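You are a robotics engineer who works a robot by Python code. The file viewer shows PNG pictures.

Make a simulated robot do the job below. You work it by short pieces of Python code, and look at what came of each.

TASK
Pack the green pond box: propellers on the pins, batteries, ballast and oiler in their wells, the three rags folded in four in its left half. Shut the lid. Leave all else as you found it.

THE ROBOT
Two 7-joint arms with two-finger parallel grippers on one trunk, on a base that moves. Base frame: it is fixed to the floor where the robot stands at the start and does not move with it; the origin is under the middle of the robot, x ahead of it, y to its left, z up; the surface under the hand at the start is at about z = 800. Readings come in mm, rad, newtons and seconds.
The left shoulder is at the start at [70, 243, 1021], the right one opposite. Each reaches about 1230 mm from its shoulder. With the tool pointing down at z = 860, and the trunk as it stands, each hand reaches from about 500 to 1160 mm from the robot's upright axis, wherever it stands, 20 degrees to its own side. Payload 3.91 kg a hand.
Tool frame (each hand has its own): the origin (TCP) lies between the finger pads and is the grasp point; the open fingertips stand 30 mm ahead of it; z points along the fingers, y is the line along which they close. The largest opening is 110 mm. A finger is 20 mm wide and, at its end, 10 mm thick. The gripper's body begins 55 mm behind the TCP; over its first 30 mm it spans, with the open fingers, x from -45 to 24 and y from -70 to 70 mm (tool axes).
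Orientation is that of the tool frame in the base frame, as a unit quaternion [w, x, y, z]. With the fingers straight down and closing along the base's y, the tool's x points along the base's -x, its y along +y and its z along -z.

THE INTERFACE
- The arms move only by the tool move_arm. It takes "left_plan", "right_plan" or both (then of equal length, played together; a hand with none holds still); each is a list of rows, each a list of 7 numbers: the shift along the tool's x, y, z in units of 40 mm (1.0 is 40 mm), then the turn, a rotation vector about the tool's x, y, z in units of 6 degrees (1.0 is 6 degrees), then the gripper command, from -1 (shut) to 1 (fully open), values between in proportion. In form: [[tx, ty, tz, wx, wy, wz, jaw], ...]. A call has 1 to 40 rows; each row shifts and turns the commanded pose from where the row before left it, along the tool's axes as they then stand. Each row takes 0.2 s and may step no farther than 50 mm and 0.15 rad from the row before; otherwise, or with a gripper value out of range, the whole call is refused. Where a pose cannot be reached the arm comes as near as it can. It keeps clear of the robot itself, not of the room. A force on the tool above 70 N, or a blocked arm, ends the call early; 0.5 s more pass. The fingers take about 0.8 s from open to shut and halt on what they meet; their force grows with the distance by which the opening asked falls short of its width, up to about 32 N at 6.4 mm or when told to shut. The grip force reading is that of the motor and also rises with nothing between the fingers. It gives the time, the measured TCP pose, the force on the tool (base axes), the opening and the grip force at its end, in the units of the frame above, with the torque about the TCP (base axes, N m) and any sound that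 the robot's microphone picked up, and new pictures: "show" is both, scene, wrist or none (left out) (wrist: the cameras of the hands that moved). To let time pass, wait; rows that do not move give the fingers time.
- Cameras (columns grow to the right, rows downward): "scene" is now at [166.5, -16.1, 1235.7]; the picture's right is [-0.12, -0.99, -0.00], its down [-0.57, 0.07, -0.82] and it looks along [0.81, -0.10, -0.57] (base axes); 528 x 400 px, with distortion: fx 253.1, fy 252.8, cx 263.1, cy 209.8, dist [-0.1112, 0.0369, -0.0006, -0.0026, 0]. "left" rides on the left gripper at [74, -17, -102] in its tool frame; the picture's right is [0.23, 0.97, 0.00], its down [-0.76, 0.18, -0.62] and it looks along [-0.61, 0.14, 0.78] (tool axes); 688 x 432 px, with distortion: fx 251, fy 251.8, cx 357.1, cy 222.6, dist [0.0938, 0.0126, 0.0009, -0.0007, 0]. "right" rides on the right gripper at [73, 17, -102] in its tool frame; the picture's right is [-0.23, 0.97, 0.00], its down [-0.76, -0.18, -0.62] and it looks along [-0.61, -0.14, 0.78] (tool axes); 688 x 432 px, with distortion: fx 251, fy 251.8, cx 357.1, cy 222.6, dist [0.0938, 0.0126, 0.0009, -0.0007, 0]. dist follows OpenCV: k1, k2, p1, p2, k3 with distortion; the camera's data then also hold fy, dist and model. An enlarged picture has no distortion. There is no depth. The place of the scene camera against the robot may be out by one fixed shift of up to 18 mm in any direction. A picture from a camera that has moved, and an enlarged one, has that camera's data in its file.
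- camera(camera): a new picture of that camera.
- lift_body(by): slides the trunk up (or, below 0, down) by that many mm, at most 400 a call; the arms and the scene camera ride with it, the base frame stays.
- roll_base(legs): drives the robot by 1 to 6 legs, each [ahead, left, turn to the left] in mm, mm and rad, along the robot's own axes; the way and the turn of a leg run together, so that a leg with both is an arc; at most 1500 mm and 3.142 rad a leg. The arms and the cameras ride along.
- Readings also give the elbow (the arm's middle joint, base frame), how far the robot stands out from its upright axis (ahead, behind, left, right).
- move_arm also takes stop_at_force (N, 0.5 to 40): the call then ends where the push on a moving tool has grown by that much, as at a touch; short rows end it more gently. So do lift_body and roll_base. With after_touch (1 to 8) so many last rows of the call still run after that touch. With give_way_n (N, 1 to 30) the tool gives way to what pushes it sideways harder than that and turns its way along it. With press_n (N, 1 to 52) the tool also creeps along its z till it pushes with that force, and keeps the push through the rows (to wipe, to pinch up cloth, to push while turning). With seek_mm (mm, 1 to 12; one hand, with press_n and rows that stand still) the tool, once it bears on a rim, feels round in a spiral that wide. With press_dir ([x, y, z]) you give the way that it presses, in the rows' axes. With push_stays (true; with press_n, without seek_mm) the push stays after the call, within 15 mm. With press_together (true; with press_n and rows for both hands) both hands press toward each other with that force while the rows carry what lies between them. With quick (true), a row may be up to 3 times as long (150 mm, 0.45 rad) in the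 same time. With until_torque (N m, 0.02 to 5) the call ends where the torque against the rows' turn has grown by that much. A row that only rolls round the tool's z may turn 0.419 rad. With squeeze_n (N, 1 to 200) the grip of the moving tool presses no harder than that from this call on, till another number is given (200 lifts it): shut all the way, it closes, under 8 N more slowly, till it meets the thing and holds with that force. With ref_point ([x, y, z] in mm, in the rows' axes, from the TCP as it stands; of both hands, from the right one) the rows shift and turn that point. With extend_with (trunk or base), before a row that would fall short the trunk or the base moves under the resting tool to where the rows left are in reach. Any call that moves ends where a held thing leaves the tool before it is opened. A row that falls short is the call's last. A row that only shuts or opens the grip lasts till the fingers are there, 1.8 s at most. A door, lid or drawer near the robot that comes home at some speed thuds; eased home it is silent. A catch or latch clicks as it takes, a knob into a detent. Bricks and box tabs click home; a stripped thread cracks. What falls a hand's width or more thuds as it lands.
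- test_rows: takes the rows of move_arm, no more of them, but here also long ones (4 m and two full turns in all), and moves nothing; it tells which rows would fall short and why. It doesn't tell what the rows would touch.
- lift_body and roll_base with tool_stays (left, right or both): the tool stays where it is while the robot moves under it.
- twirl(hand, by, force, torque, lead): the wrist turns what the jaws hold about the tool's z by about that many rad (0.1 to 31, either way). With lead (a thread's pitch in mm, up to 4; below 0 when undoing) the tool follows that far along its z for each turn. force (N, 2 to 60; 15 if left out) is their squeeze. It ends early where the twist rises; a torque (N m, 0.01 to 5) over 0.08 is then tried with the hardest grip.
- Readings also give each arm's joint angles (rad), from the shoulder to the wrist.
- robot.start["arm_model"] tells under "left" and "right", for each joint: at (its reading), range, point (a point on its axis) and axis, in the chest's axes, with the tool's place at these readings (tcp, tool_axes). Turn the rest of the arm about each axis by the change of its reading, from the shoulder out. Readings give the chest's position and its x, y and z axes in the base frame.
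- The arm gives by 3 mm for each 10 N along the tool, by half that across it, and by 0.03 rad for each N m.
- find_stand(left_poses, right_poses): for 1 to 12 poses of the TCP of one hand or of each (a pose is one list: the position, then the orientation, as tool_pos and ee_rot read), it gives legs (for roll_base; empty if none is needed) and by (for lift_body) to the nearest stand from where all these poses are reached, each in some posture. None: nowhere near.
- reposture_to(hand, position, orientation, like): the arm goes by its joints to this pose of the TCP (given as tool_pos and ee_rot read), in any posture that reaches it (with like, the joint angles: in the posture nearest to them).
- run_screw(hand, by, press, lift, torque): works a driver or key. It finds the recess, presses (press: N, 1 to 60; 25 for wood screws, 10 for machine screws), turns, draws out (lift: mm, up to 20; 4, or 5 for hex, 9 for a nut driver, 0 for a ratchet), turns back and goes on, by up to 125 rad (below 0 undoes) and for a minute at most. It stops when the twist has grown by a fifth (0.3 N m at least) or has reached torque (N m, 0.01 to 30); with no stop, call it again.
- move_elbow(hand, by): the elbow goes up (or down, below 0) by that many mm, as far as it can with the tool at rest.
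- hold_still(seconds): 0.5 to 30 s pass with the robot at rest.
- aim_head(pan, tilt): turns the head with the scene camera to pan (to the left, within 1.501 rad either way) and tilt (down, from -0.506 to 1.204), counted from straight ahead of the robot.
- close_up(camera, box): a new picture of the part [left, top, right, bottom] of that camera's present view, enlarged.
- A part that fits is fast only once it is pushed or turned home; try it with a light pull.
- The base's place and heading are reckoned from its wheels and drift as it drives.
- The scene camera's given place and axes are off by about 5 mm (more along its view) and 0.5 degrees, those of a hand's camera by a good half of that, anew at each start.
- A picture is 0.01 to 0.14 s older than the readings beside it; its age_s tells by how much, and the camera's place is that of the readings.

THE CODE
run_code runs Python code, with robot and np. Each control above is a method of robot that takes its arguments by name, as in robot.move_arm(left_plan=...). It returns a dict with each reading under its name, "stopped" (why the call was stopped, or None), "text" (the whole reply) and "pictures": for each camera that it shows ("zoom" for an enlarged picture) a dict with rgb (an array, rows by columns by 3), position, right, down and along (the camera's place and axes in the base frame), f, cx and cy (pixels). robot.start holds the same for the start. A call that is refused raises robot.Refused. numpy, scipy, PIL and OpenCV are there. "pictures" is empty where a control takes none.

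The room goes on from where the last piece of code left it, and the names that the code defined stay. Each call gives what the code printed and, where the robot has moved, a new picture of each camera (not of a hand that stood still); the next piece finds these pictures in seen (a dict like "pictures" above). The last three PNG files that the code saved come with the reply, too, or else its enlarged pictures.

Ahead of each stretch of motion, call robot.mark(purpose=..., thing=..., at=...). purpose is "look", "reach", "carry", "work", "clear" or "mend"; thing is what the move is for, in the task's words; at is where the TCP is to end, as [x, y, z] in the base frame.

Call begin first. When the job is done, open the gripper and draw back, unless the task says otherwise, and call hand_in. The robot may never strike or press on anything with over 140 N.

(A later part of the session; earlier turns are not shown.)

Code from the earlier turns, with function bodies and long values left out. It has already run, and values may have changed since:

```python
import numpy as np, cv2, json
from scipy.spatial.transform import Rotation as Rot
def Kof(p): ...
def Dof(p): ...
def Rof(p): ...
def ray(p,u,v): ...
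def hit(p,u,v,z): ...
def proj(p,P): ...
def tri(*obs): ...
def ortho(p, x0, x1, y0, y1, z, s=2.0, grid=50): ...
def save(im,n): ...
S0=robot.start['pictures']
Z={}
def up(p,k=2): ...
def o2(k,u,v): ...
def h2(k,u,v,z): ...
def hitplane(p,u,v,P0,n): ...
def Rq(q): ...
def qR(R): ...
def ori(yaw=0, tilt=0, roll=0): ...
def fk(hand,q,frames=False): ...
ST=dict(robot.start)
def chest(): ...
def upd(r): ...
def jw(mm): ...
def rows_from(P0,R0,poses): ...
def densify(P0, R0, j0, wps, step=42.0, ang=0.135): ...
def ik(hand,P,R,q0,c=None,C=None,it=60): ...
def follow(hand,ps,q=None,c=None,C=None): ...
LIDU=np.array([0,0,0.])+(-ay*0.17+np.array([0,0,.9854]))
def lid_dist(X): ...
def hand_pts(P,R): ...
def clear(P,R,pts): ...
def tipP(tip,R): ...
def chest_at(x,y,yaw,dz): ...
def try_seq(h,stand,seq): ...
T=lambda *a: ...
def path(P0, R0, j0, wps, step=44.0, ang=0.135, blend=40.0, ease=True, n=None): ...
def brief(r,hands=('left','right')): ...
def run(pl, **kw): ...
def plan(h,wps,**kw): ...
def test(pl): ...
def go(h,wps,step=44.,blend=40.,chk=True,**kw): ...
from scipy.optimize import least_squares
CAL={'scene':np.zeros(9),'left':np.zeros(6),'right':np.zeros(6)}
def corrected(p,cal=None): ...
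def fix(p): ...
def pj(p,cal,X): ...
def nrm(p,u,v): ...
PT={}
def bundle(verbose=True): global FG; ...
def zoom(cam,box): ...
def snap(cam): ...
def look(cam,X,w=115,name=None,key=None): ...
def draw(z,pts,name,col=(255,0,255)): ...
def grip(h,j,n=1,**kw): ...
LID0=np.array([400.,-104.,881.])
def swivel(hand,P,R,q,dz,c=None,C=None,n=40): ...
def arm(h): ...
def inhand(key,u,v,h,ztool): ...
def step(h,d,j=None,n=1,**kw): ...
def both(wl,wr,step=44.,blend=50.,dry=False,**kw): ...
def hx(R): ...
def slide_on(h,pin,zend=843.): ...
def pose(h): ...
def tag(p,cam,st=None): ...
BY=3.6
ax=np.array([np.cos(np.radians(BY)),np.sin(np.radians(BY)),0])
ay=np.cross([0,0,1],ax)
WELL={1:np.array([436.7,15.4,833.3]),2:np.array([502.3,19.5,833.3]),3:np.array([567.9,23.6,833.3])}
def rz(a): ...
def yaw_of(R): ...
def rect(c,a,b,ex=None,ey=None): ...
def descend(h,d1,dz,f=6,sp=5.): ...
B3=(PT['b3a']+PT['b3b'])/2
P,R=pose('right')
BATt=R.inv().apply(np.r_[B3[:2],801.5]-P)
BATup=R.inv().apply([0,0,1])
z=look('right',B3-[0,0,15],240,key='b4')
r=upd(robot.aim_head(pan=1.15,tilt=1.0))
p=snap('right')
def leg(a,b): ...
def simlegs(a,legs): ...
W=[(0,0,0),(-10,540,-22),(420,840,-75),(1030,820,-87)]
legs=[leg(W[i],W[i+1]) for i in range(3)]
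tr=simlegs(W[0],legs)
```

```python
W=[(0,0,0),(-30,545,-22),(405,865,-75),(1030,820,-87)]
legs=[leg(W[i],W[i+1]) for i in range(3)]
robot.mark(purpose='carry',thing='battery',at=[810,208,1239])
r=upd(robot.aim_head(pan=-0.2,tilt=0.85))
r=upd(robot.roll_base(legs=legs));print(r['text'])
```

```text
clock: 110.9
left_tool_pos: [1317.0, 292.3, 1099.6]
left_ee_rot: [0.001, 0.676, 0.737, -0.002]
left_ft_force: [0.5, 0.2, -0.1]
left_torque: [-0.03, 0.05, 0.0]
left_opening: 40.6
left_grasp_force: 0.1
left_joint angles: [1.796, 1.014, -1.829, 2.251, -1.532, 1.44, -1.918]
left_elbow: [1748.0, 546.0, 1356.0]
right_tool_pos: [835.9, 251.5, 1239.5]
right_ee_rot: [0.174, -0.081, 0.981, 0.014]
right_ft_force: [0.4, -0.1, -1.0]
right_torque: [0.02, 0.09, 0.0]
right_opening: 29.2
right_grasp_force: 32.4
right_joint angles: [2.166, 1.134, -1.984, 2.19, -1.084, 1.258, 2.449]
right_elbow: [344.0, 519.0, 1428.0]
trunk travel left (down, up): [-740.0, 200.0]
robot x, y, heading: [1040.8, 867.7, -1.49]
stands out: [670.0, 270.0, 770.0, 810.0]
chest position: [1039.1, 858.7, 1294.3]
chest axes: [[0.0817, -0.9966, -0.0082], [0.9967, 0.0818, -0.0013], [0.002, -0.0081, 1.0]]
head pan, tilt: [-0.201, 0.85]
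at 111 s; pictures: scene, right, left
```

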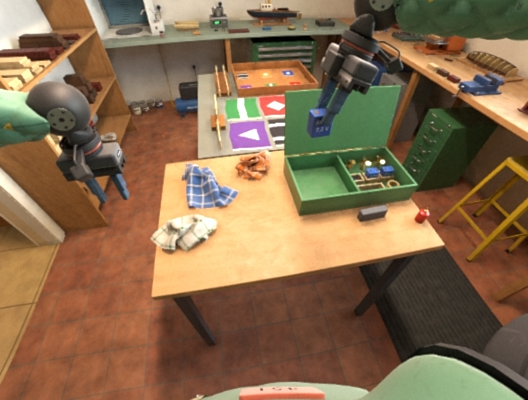

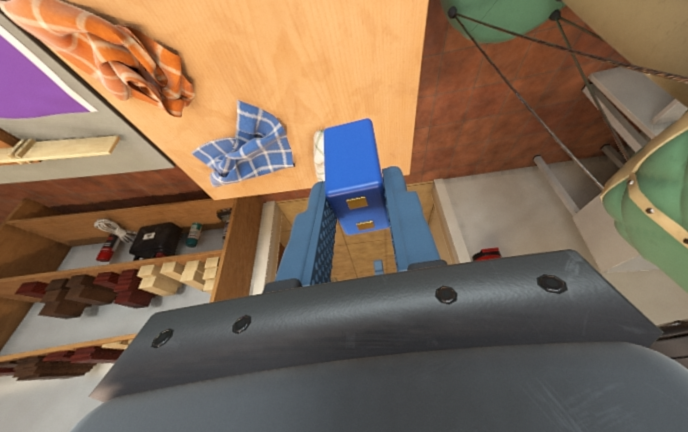

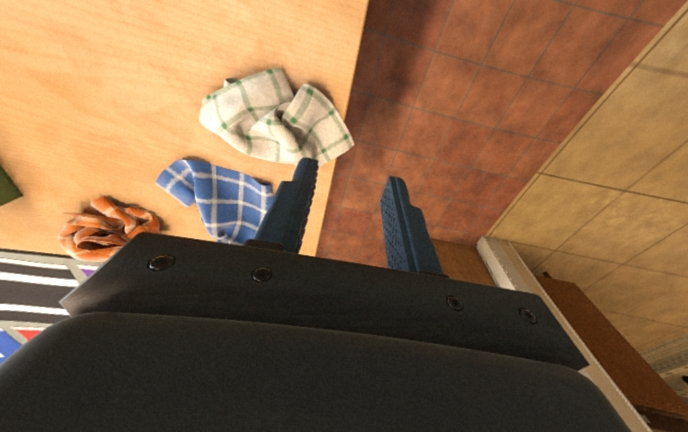

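```python
p=snap('scene');save(ortho(p,330,1400,-300,450,801,1.1),'a.png')
z=zoom('scene',[320,140,440,230]);Z['u1']=z;draw(z,[PT[k] for k in('pin1','pin2','pin3','w3a','w3b','w3c','NL','NR','oil')],'b.png')
z=zoom('scene',[270,135,390,225]);Z['u2']=z;draw(z,[PT[k] for k in('FL','FR','pin3','w3a','w3b','w3c')],'c.png')
```

```text
at 111 s; pictures: a.png, b.png, c.png
```

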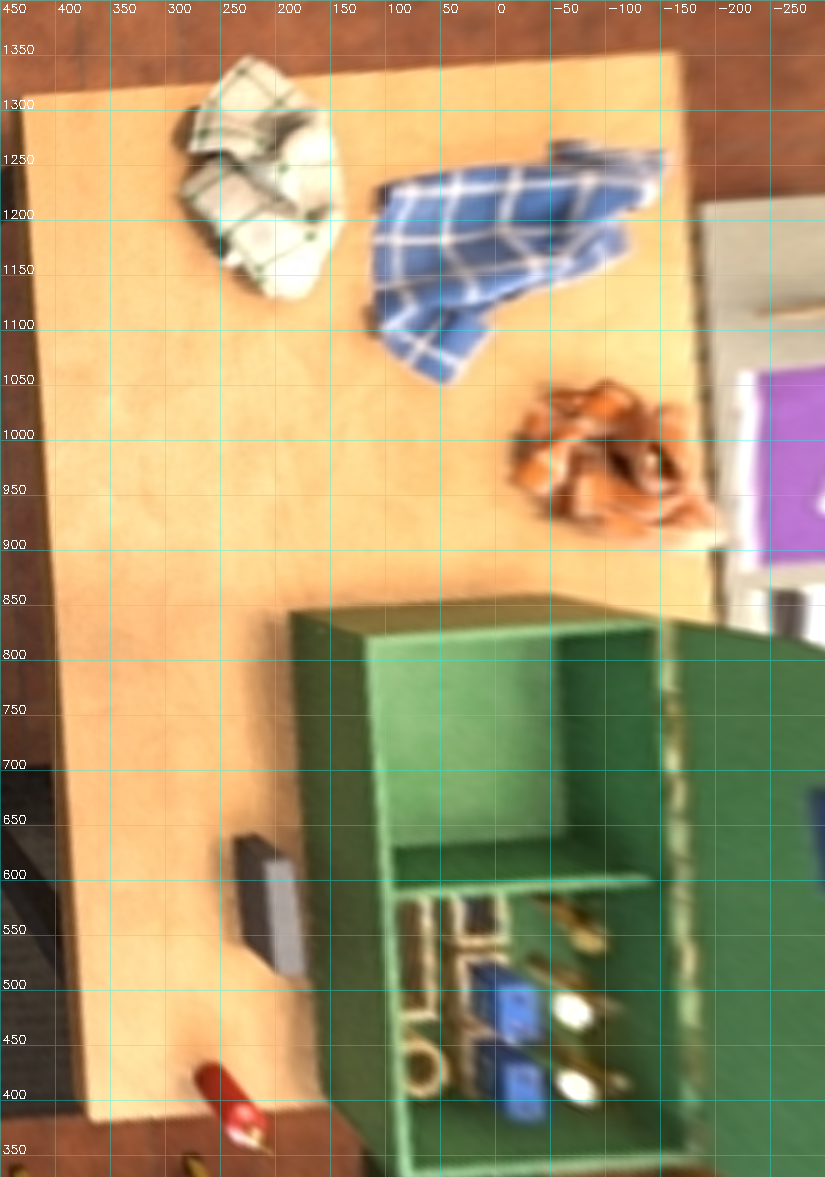

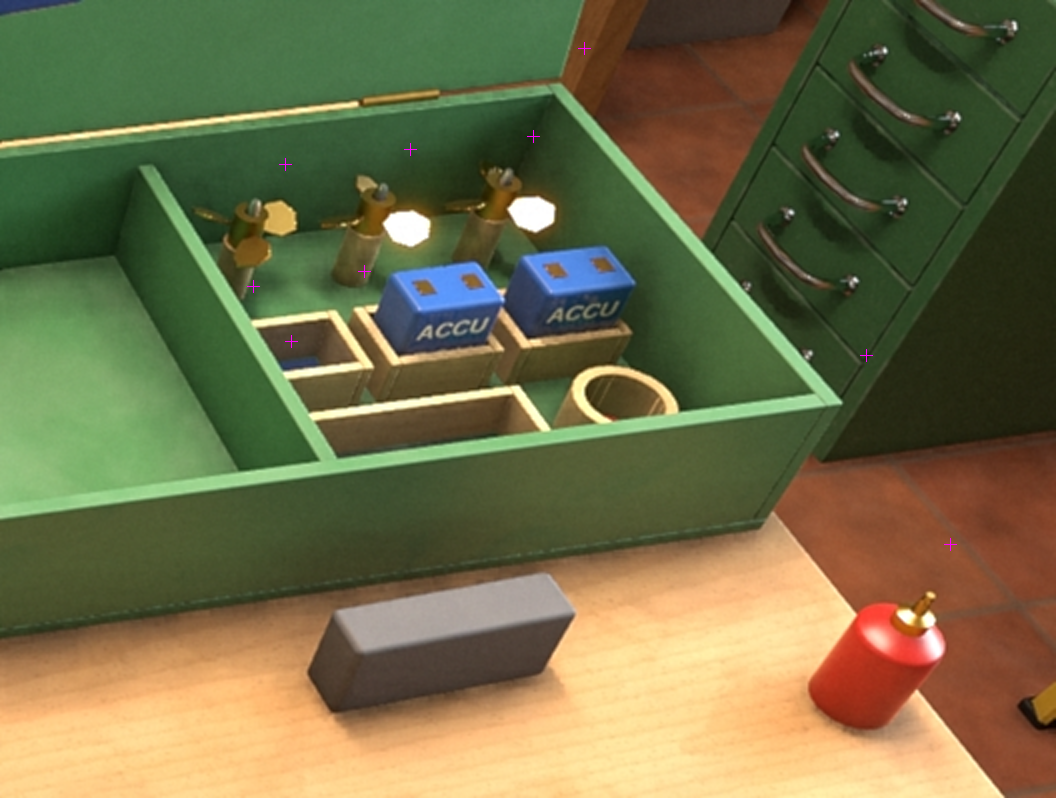

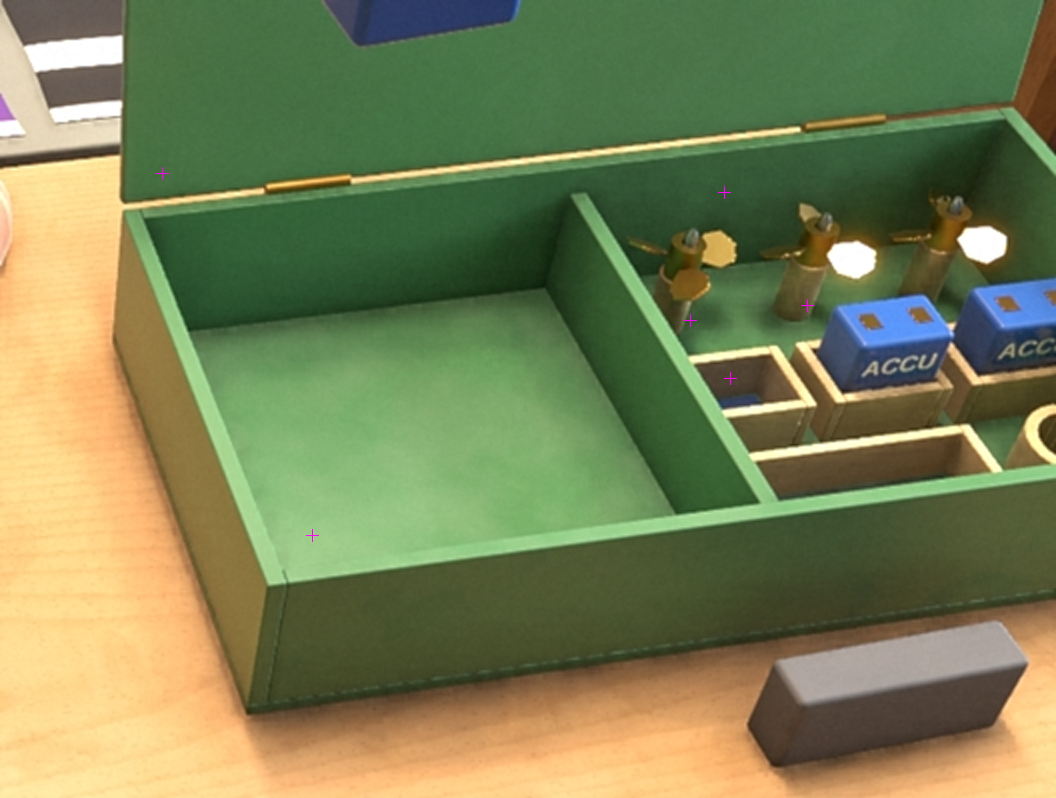

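```python
PT0={k:v.copy() for k,v in PT.items()};WELL0={k:v.copy() for k,v in WELL.items()};BY0=3.6;LID00=LID0.copy()
REG=[('u1',507,171,'pin1'),('u1',383,186,'pin2'),('u1',256,202,'pin3'),('u1',337,311,'w3c'),('u1',841,402,'NL'),('u1',561,83,'NR'),('u1',929,594,'oil'),('u2',265,586,'FL'),('u2',122,211,'FR')]
def register(obs,wts=None):
    global XF,BY,ax,ay,LID0,LIDU
    c0=np.array([550,30,0.])
    def f(x):
        r=[]
        for i,(k,u,v,n) in enumerate(obs):
            X=rz(x[2]).apply((PT0[n] if isinstance(n,str) else n)-c0)+c0+[x[0],x[1],x[3]];p=Z[k];a,d=pj(p,CAL,X);r+=list((a-nrm(p,u,v))*d*(1 if p['cam']!='scene' else .3))
        return np.array(r+[x[3]/3])
    s=least_squares(f,[20,20,0,0]);x=s.x;print(x.round(2).tolist(),s.fun.round(1))
    XF=lambda X: rz(x[2]).apply(np.array(X,float)-c0)+c0+[x[0],x[1],x[3]]
    for k in PT0: PT[k]=XF(PT0[k])
    for k in WELL0: WELL[k]=XF(WELL0[k])
    BY=BY0+x[2];ax=rz(BY).apply([1,0,0]);ay=rz(BY).apply([0,1,0]);LID0=XF(LID00);LIDU=-ay*0.17+np.array([0,0,.9854])
# ballast well and oiler well from the left hand's pictures (old frame)
print([h2('q20',*uv,833.3) for uv in((634,406),(823,452))],[h2('q21',*uv,833.3) for uv in((1133,328),(1343,376))])
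ring=np.array([h2('q16',*uv,833.3)[:2] for uv in((549,430),(576,352),(650,288),(740,268),(808,280),(865,340),(873,420),(832,490),(760,542),(680,561),(600,540),(560,490))])
s=least_squares(lambda x:np.linalg.norm(ring-x[:2],axis=1)-x[2],[433,78,18]);print('oil well',s.x,s.fun);OW0=np.r_[s.x[:2],833.3]
for zz in (836,838,840): 
    ring=np.array([h2('q2',*uv,zz)[:2] for uv in((111,220),(130,162),(168,120),(113,285),(128,350),(370,595),(430,608),(485,607),(535,592))]);s=least_squares(lambda x:np.linalg.norm(ring-x[:2],axis=1)-x[2],[397,236,17]);print('oiler',zz,s.x,PT0['oil'])
register(REG)
print(WELL,BY)
```

```text
[array([480.7,  66.5, 833.3]), array([479.1,  93.8, 833.3])] [array([480.9,  66.4, 833.3]), array([479.4,  93. , 833.3])]
oil well [432.   77.7  17.9] [-0.1  0.1  0.1 -0.2  0.1 -0.   0.2 -0.1 -0.2  0.1  0.3 -0.1]
oiler 836 [396.5 230.5  17.7] [395.7 234.8 867.8]
oiler 838 [396.3 231.8  17.4] [395.7 234.8 867.8]
oiler 840 [396.  233.   17.2] [395.7 234.8 867.8]
[23.8, 25.12, -0.07, -0.99] [ 0.2  0.1  0.  -0.1 -0.1 -0.2 -0.2 -0.1  0.4 -0.2 -0.  -0.2 -0.1  0.4
  0.   0.2 -0.2 -0.1 -0.3]
{1: array([460.5,  40.7, 832.3]), 2: array([526.1,  44.7, 832.3]), 3: array([591.7,  48.7, 832.3])} 3.5265976905892797
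at 111 s; pictures: none, as the robot has not moved
```

```python
BATt[1]=0
Rp=ori(BY,-20);print(Rp.apply(BATup).round(3).tolist())
Pa=WELL[3]+[0,0,17]-Rp.apply(BATt)
robot.mark(purpose='carry',thing='battery',at=(Pa-[0,0,40]).tolist())
r=go('right',[(Pa+[5,10,100],Rp),(Pa,Rp)],blend=50)
P,R=pose('right');z=look('right',WELL[3]+[-10,0,15],260,key='b5')
bup=R.apply(BATup);bx=np.cross(R.apply([0,1,0]),bup)
draw(z,rect(WELL[3],46.3,32)+[P+R.apply(BATt)+51.6*bup+s*12*bx for s in(-1,1)]+[PT['w3a'],PT['w3b'],PT['w3c'],PT['w2b']],'a.png');print(P+R.apply(BATt),yaw_of(R),bup.round(3).tolist())
z=look('scene',WELL[3]+[0,0,25],88,key='u3');save(up(z),'b.png')
```

```text
[-0.003, 0.004, 1.0]
13 rows: every row is in reach
t=114.6 stop=None
 right P=[578.3, 46.3, 909.7] open=29.2 grip=31.6 F=[-0.3, 0.1, -0.9] q=[1.7, 1.117, -2.136, 1.518, -1.103, 1.009, 1.772] elbow=[351.0, 476.0, 1309.0] right joints allow a turn about the tool's z of: [1.396, -4.712]
[590.5  47.  848.4] 3.4448741718639297 [-0.008, 0.008, 1.0]
at 115 s; pictures: scene, right, a.png, b.png
```

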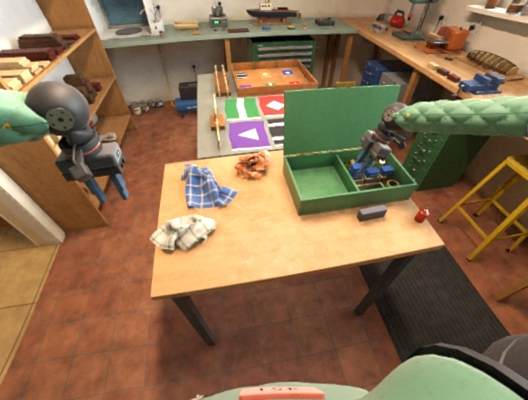

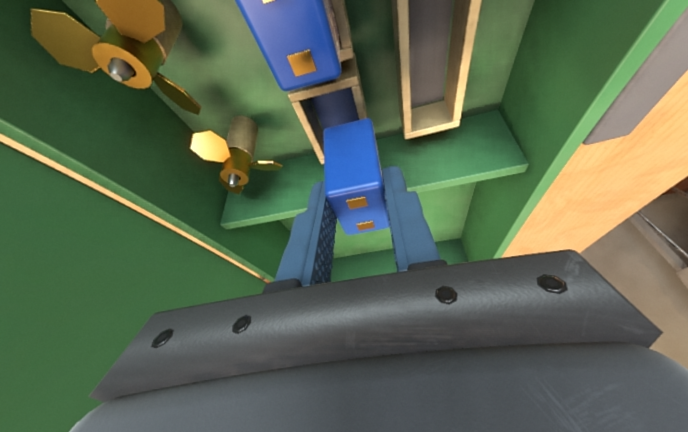

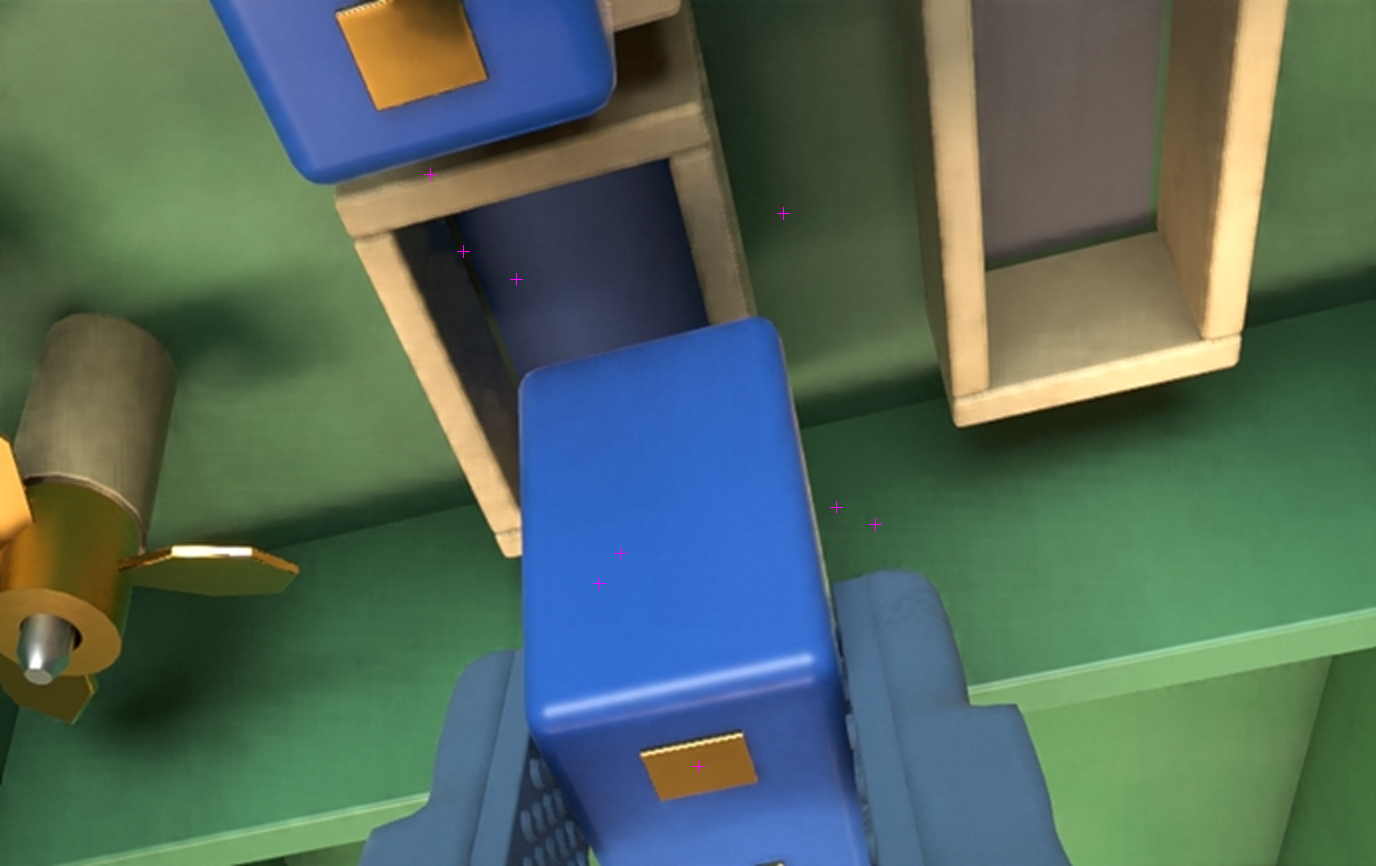

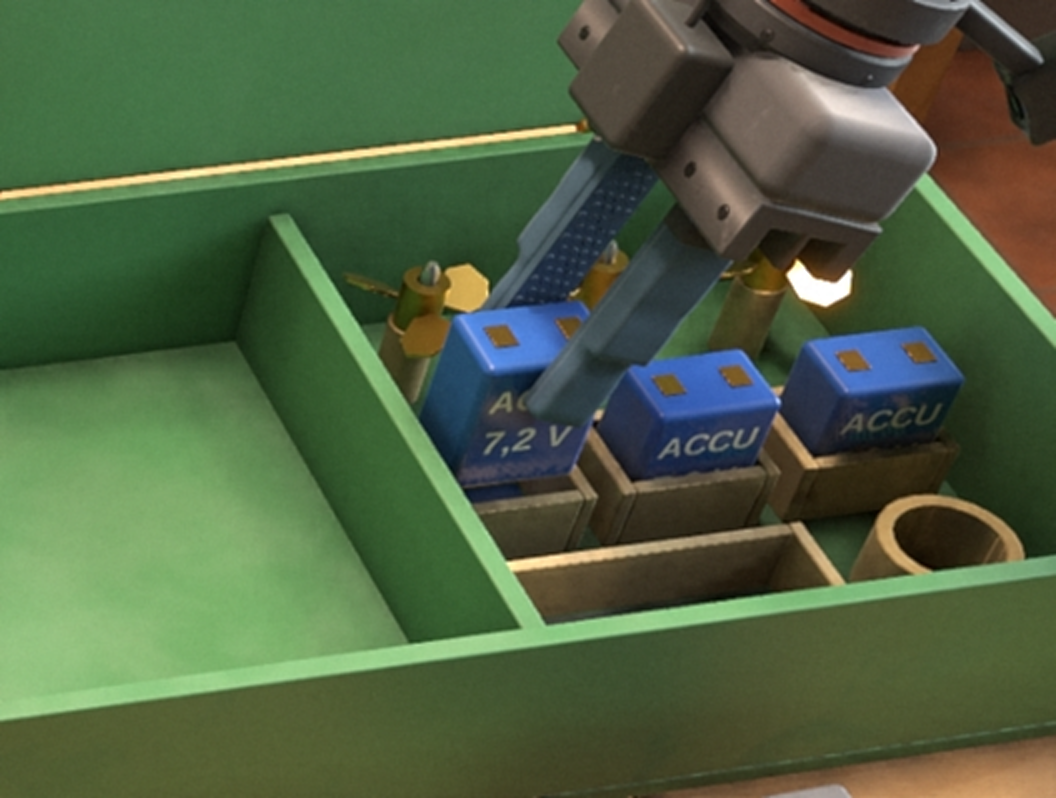

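```python
PT0['w3i1']=WELL0[3]-23.15*rz(BY0).apply([1,0,0])-16*rz(BY0).apply([0,1,0]);PT0['w3i2']=PT0['w3i1']+32*rz(BY0).apply([0,1,0])
REGH=[('b5',393,231,'w3i1'),('b5',669,158,'w3i2'),('b5',503,558,'w3b'),('b5',335,202,'w3c'),('b5',39,677,'pin3')]
register(REGH)
def corrected(p,cal=None):
    cal=CAL if cal is None else cal;c=cal[p['cam']];w=p['raw'];R=np.array([w['right'],w['down'],w['along']]).T
    pos=w['position']+R@c[:3]
    if p['cam']=='scene': pos=pos+c[6:9]
    return pos,R@Rot.from_rotvec(np.radians(c[3:6])).as_matrix()
for p in Z.values(): fix(p)
register(REG)
z=look('right',[470,20,850],330,key='b6');draw(z,[PT['pin2'],PT['pin1']],'a.png')
```

```text
[14.59, 13.39, -0.29, -0.0] [-0.1  0.   0.   0.3  0.4 -0.1 -0.1 -0.2 -0.1 -0.1 -0. ]
[10.8, 8.5, -0.07, -0.99] [ 0.2  0.1  0.  -0.1 -0.1 -0.2 -0.2 -0.1  0.4 -0.2 -0.  -0.2 -0.1  0.4
  0.   0.2 -0.2 -0.1 -0.3]
at 115 s; pictures: a.png
```

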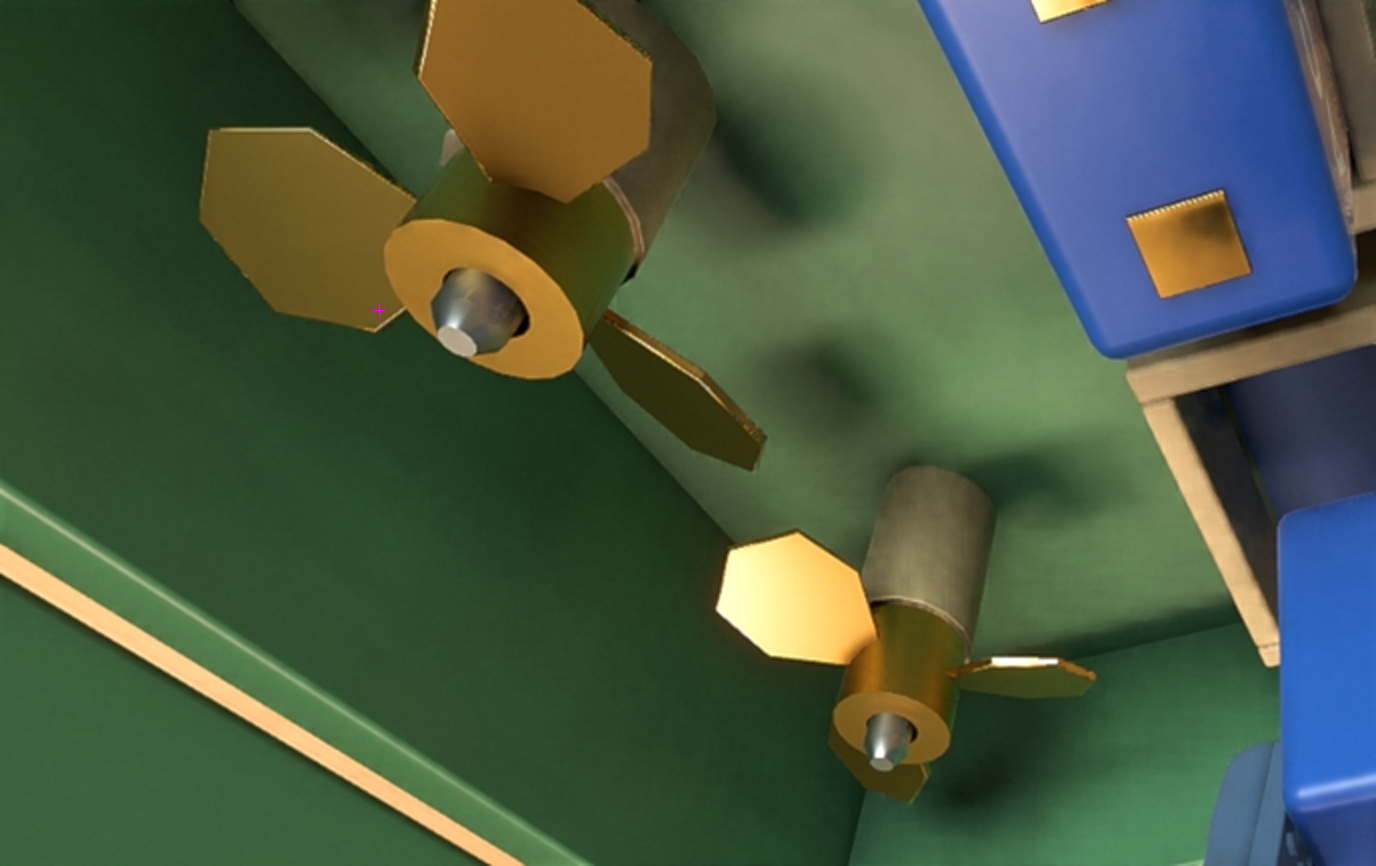

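```python
REGH.append(('b6',457,341,'pin2'))
SOFF=np.zeros(3)
def corrected(p,cal=None):
    cal=CAL if cal is None else cal;c=cal[p['cam']];w=p['raw'];R=np.array([w['right'],w['down'],w['along']]).T
    pos=w['position']+R@c[:3]
    if p['cam']=='scene': pos=pos+c[6:9]+(SOFF if p['head']<-1 else 0)
    return pos,R@Rot.from_rotvec(np.radians(c[3:6])).as_matrix()
SOFF=np.array([3.9,4.8,0.9])
for p in Z.values(): fix(p)
register(REGH);register(REG+REGH+REGH+REGH)
print(WELL[3],BY,h2('b5',393,231,833.3)+23.15*ax+16*ay,h2('b5',669,158,833.3)+23.15*ax-16*ay)
Rp=ori(BY,-20);Rp=Rot.from_rotvec(np.cross(Rp.apply(BATup),[0,0,1]))*Rp
Pa=WELL[3]+[0,0,7]-Rp.apply(BATt)
r=go('right',[(Pa+[0,0,8],Rp),(Pa,Rp)],step=16,blend=5)
P,R=pose('right');z=look('right',WELL[3]+[-10,0,15],220,key='b7')
bup=R.apply(BATup);bx=np.cross(R.apply([0,1,0]),bup)
draw(z,rect(WELL[3],46.3,32)+[P+R.apply(BATt)+51.6*bup+s*12*bx for s in(-1,1)],'a.png');print(P+R.apply(BATt),yaw_of(R),bup.round(3).tolist())
```

```text
[14.64, 13.37, -0.28, -0.07] [-0.1  0.1 -0.   0.3  0.4 -0.1 -0.1 -0.1 -0.1 -0.1 -0.  -0.  -0. ]
[14.64, 13.32, -0.19, -0.15] [ 0.3  0.1  0.1 -0.1 -0.  -0.2 -0.2 -0.1  0.4 -0.1  0.1 -0.1 -0.2  0.5
 -0.1  0.1 -0.1 -0.2 -0.2  0.  -0.1  0.3  0.4 -0.2 -0.2 -0.1 -0.  -0.1
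 -0.   0.1 -0.2  0.  -0.1  0.3  0.4 -0.2 -0.2 -0.1 -0.  -0.1 -0.   0.1
 -0.2  0.  -0.1  0.3  0.4 -0.2 -0.2 -0.1 -0.  -0.1 -0.   0.1 -0.1]
[582.5  36.9 833.1] 3.4116008104520126 [582.4  37.1 833.3] [582.2  37.  833.3]
3 rows: every row is in reach
t=115.7 stop=None
 right P=[570.5, 36.1, 902.0] open=29.2 grip=32.0 F=[0.0, 0.1, -0.7] q=[1.681, 1.096, -2.131, 1.473, -1.087, 1.021, 1.745] elbow=[357.0, 467.0, 1305.0] right joints allow a turn about the tool's z of: [1.396, -4.712]
[582.3  37.4 840.6] 3.3176221602212195 [-0.002, -0.002, 1.0]
at 116 s; pictures: scene, right, a.png
```

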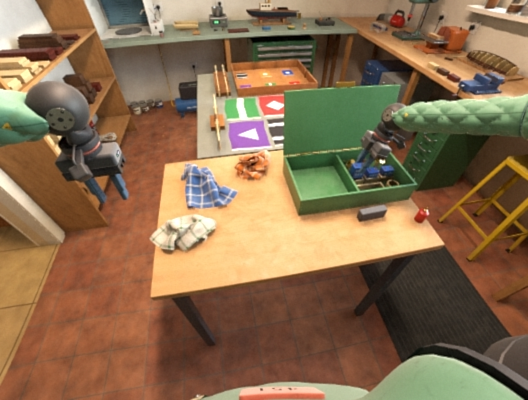

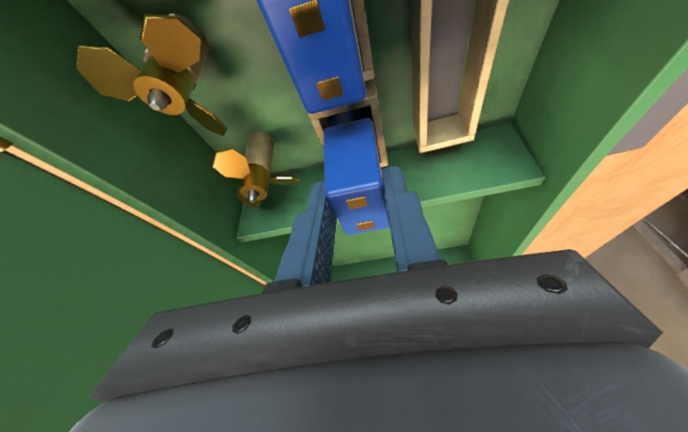

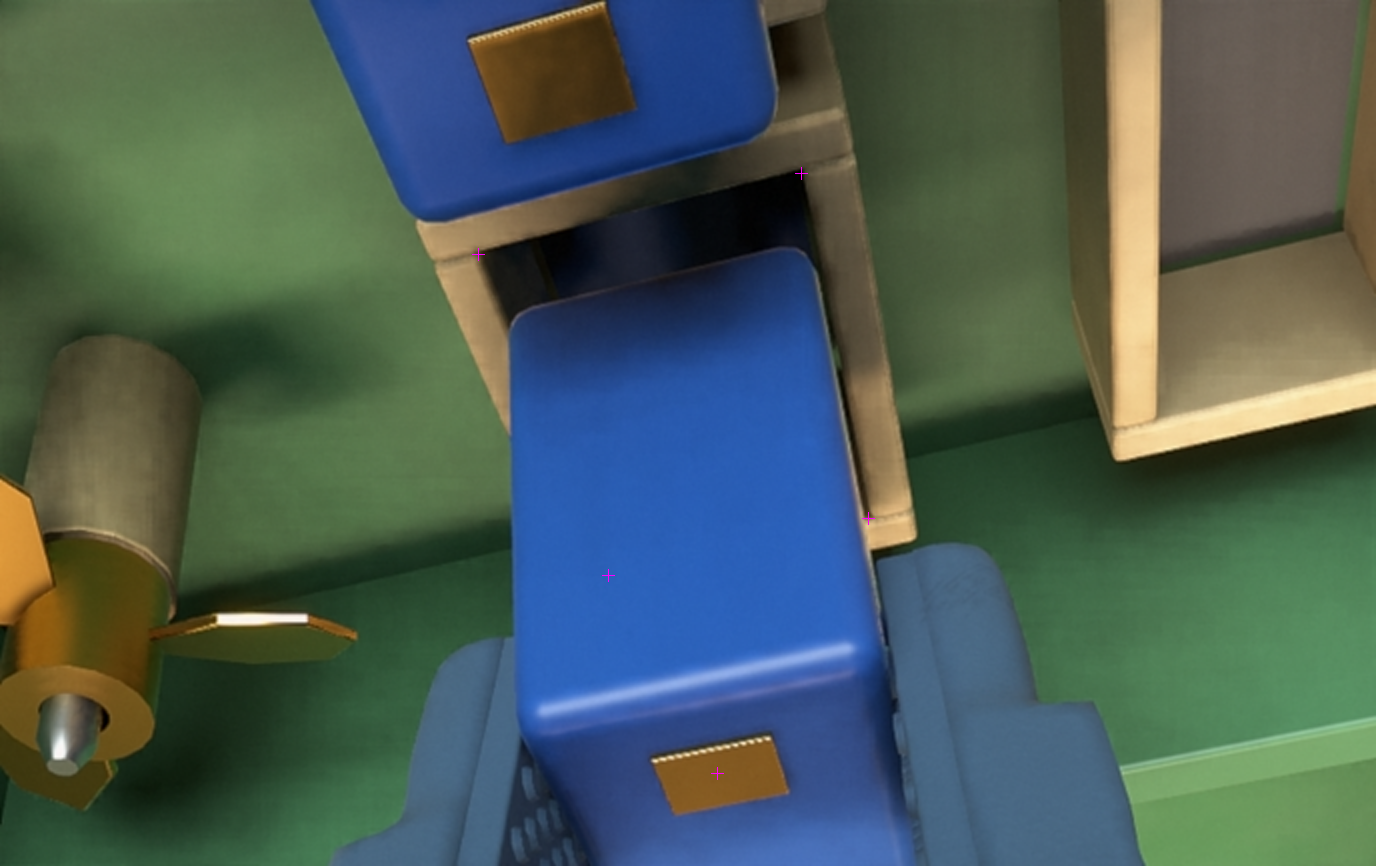

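```python
r=descend('right',[-0.1,-0.4,-4],29)
P,R=pose('right');print(P+R.apply(BATt))
z=look('right',WELL[3]+[-10,20,15],300,key='b8');draw(z,rect(WELL[3],46.3,32),'a.png')
print('bwell far',[h2('b5',*uv,833.1) for uv in((988,390),(1203,338))],'near',XF([480.8,66.5,833.3]),XF([479.2,93.4,833.3]))
print('ballast',[XF(x) for x in([618.4,217.9,839.5],[619.4,194.1,839.5],[520,206.7,839.5],[521.1,182.4,839.5])],[XF(h2('q14',*uv,839)) for uv in((693,590),(833,567))])
print([h2('u1',*uv,840) for uv in((331,608),(549,571),(577,612),(358,653))],[h2('u1',*uv,801) for uv in((307,675),(335,713),(546,673))])
```

```text
t=117.4 stop=None
 right P=[570.5, 35.4, 870.7] open=29.2 grip=32.1 F=[0.8, -1.6, 2.5] q=[1.628, 1.079, -2.124, 1.443, -1.077, 0.986, 1.719] elbow=[363.0, 459.0, 1291.0] right joints allow a turn about the tool's z of: [1.396, -4.712]
[582.3  36.7 809.3]
bwell far [array([597.2,  87.1, 833.1]), array([594.9, 114.3, 833.1])] near [495.6  80.1 833.1] [494.  107.  833.1]
ballast [array([633.7, 231. , 839.3]), array([634.6, 207.2, 839.3]), array([535.2, 220.1, 839.3]), array([536.2, 195.8, 839.3])] [array([635.2, 205.7, 838.8]), array([632.5, 229.3, 838.8])]
[array([632.1, 203.7, 840. ]), array([533.2, 194.4, 840. ]), array([531.7, 217.7, 840. ]), array([630.1, 228.5, 840. ])] [array([632.6, 207.7, 801. ]), array([628.3, 229.1, 801. ]), array([530.5, 218.6, 801. ])]
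at 117 s; pictures: scene, right, a.png
```

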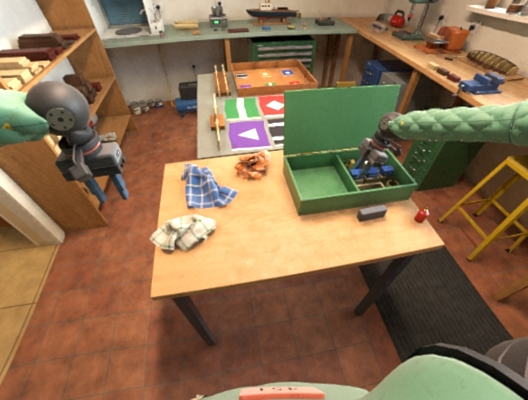

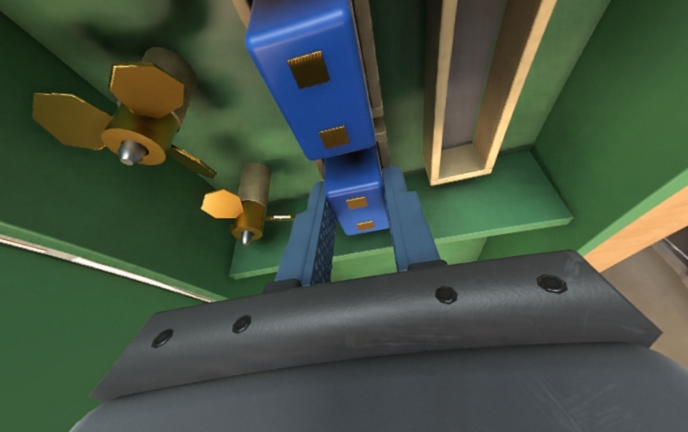

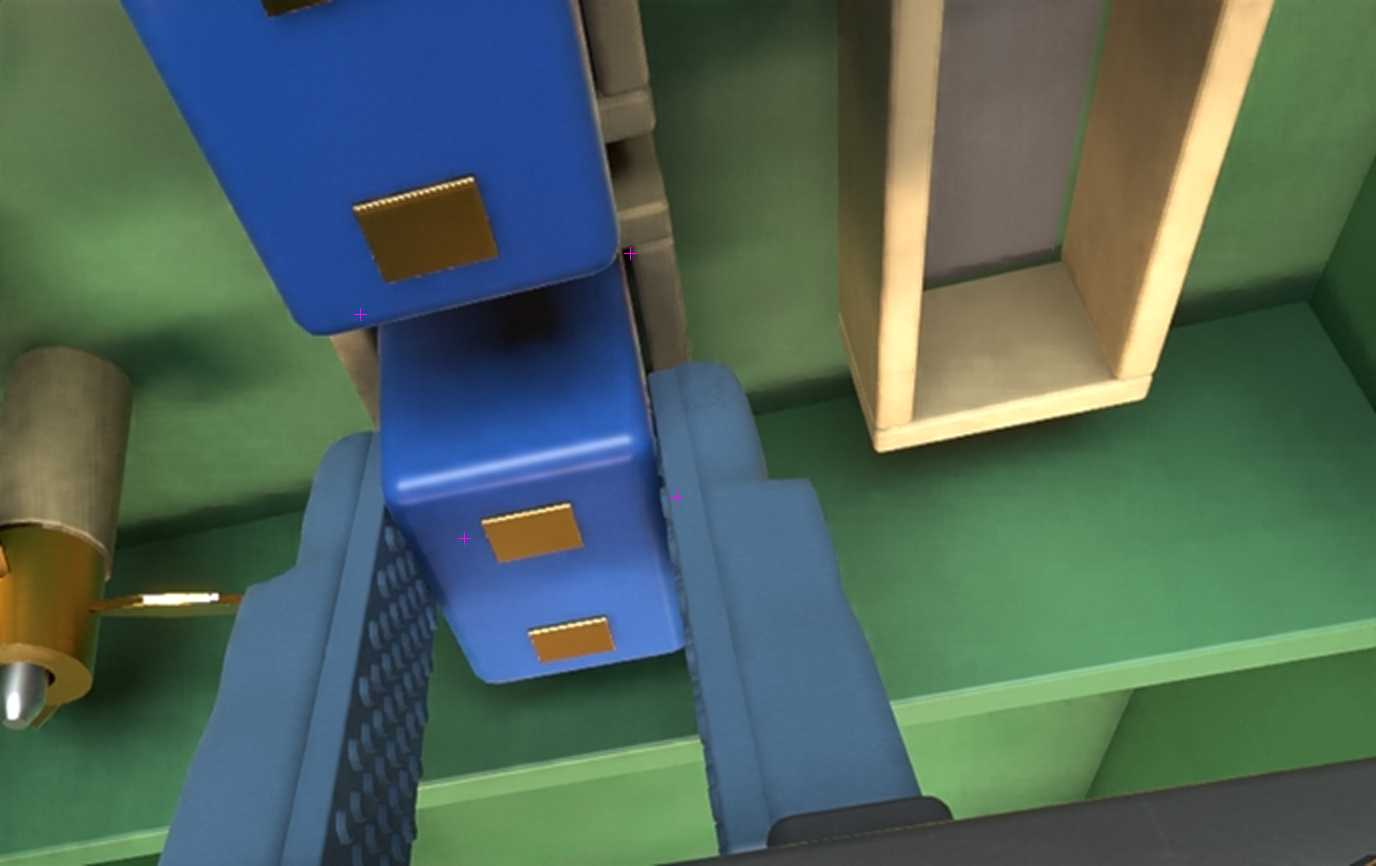

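```python
P,R=pose('right')
robot.mark(purpose='clear',thing='battery',at=(P+[0,0,70]).tolist())
r=grip('right',jw(40),1)
BAL=np.array([583.5,213,839.5]);Rb=ori(6.2,0);Pb=tipP([BAL[0],BAL[1],827.5],Rb)
robot.mark(purpose='reach',thing='ballast',at=Pb.tolist())
r=go('right',[(P+[-3,0,85],R,jw(40)),(Pb+[0,-8,105],Rb,jw(42)),(Pb+[0,0,50],Rb)],blend=30)
z=look('right',BAL-[0,0,10],400,key='b9');draw(z,rect(BAL,99,24,rz(6.2).apply([1,0,0]),rz(6.2).apply([0,1,0])),'a.png')
```

```text
t=118.2 stop=None
 right P=[571.1, 35.1, 868.4] open=40.6 grip=0.0 F=[-0.1, -0.1, 0.9] q=[1.628, 1.075, -2.128, 1.442, -1.084, 0.984, 1.726] elbow=[364.0, 457.0, 1290.9] right joints allow a turn about the tool's z of: [1.396, -4.712]
8 rows: every row is in reach
t=120.2 stop=None
 right P=[582.3, 213.2, 908.1] open=40.6 grip=0.1 F=[-0.1, -0.2, 0.3] q=[1.749, 1.337, -2.157, 1.995, -1.716, 1.173, 2.218] elbow=[295.0, 582.0, 1301.0] right joints allow a turn about the tool's z of: [0.698, -5.236]
at 120 s; pictures: scene, right, a.png
```

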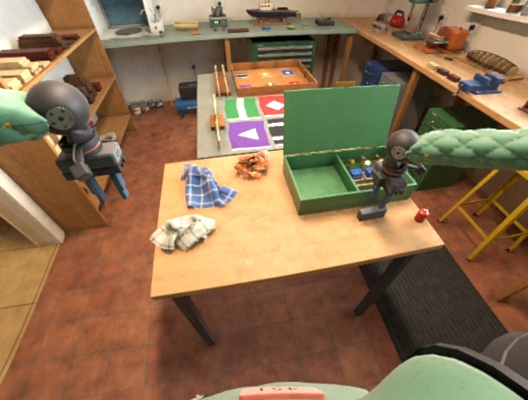

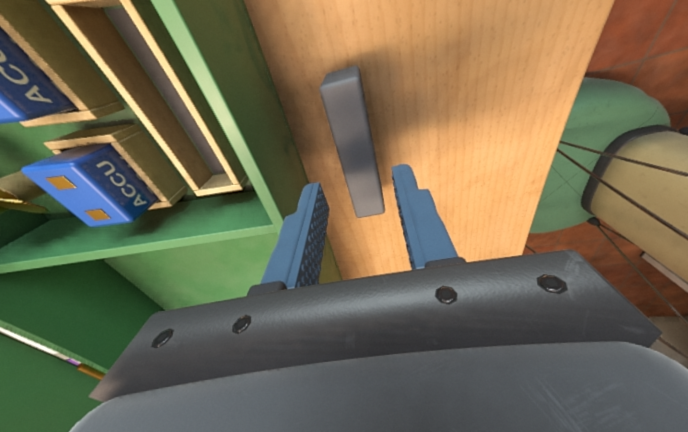

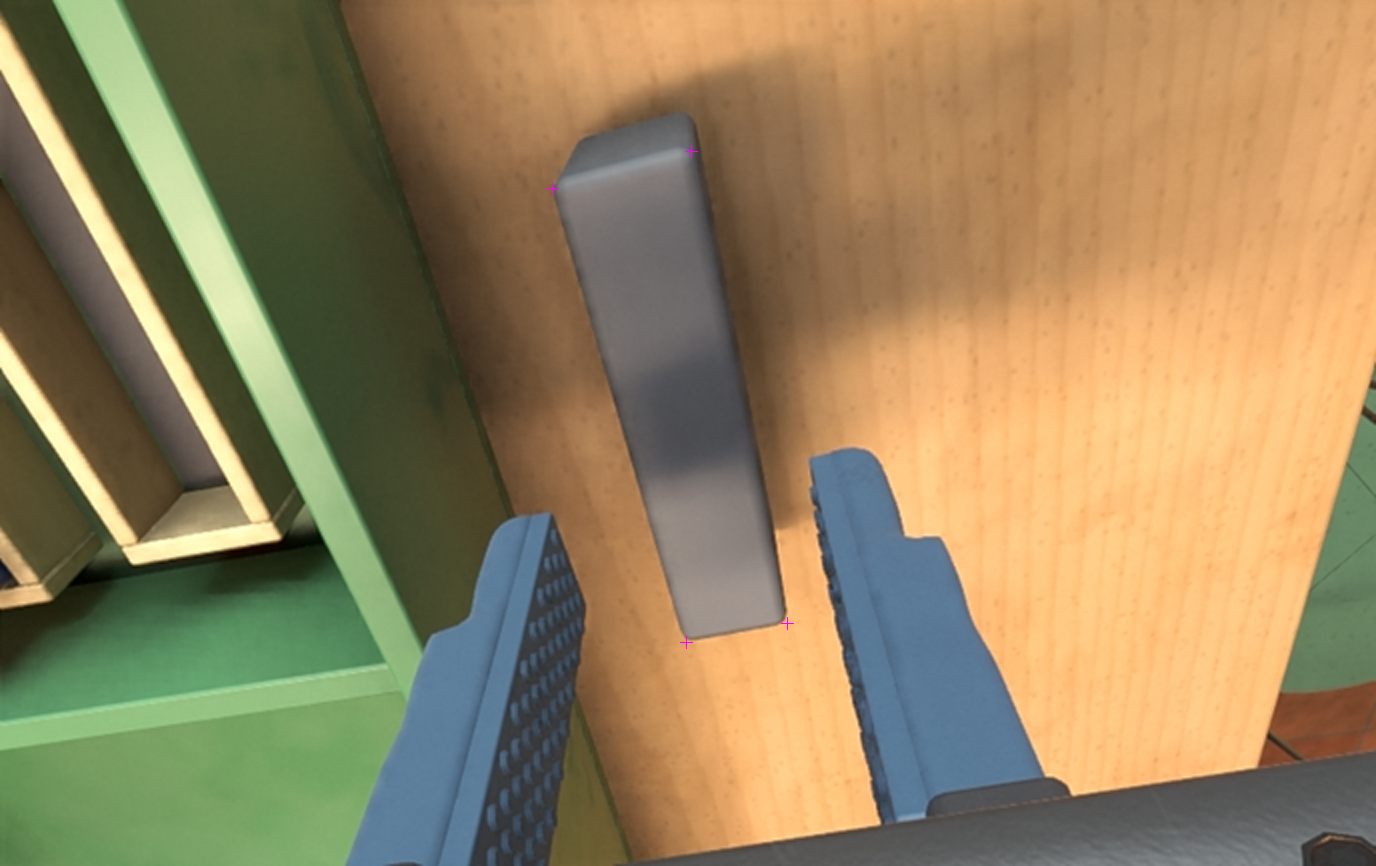

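```python
BAL=np.array([583.2,213,839.5]);Pb=tipP([BAL[0],BAL[1],827.5],Rb)
r=go('right',[(Pb,Rb)],step=22)
r=grip('right',-1,2,squeeze_n=200)
assert 20<ST['right_opening']<27
P,R=pose('right');BLt=R.inv().apply(np.r_[BAL[:2],801]-P);BLt[1]=0;print(BLt)
z=look('right',BAL-[0,0,10],330,key='b10');draw(z,rect(BAL,99,24,rz(6.2).apply([1,0,0]),rz(6.2).apply([0,1,0])),'b.png')
BW=np.array([545.45,97.1,833.1]);Rp=ori(BY,0);Pa=BW+[0,0,14]-Rp.apply(BLt)
robot.mark(purpose='carry',thing='ballast',at=(Pa-[0,0,38]).tolist())
r=go('right',[(np.r_[P[:2],972],R),(np.r_[Pa[:2],972],Rp),(Pa,Rp)],blend=25,step=30)
P,R=pose('right');z=look('right',BW+[0,0,15],330,key='b11')
draw(z,rect(BW,101.5,27)+rect(P+R.apply(BLt+[0,0,-38.5]),99,24,R.apply([1,0,0]),R.apply([0,1,0])),'a.png');print(P+R.apply(BLt),yaw_of(R),R.apply([0,0,1]).round(3).tolist())
```

```text
4 rows: every row is in reach
t=121.4 stop=None
 right P=[583.1, 212.4, 858.4] open=40.6 grip=0.0 F=[-0.1, -0.1, 0.2] q=[1.618, 1.306, -2.112, 1.95, -1.761, 1.101, 2.231] elbow=[302.0, 565.0, 1284.0] right joints allow a turn about the tool's z of: [0.698, -5.236]
t=122.1 stop=None
 right P=[583.6, 212.4, 858.6] open=25.0 grip=31.6 F=[0.5, 0.8, 0.1] q=[1.618, 1.306, -2.114, 1.95, -1.761, 1.101, 2.231] elbow=[302.0, 565.0, 1284.0] right joints allow a turn about the tool's z of: [0.698, -5.236]
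[ 0.6  0.  57.6]
11 rows: every row is in reach
t=124.7 stop=None
 right P=[546.3, 96.5, 903.6] open=25.0 grip=32.3 F=[-0.1, -0.2, -7.9] q=[1.651, 1.199, -2.042, 1.695, -1.597, 1.166, 2.086] elbow=[328.0, 513.0, 1296.0] right joints allow a turn about the tool's z of: [0.873, -5.061]
[545.9  96.7 846. ] 3.5511975075975215 [0.002, 0.0, -1.0]
at 125 s; pictures: scene, right, b.png, a.png
```

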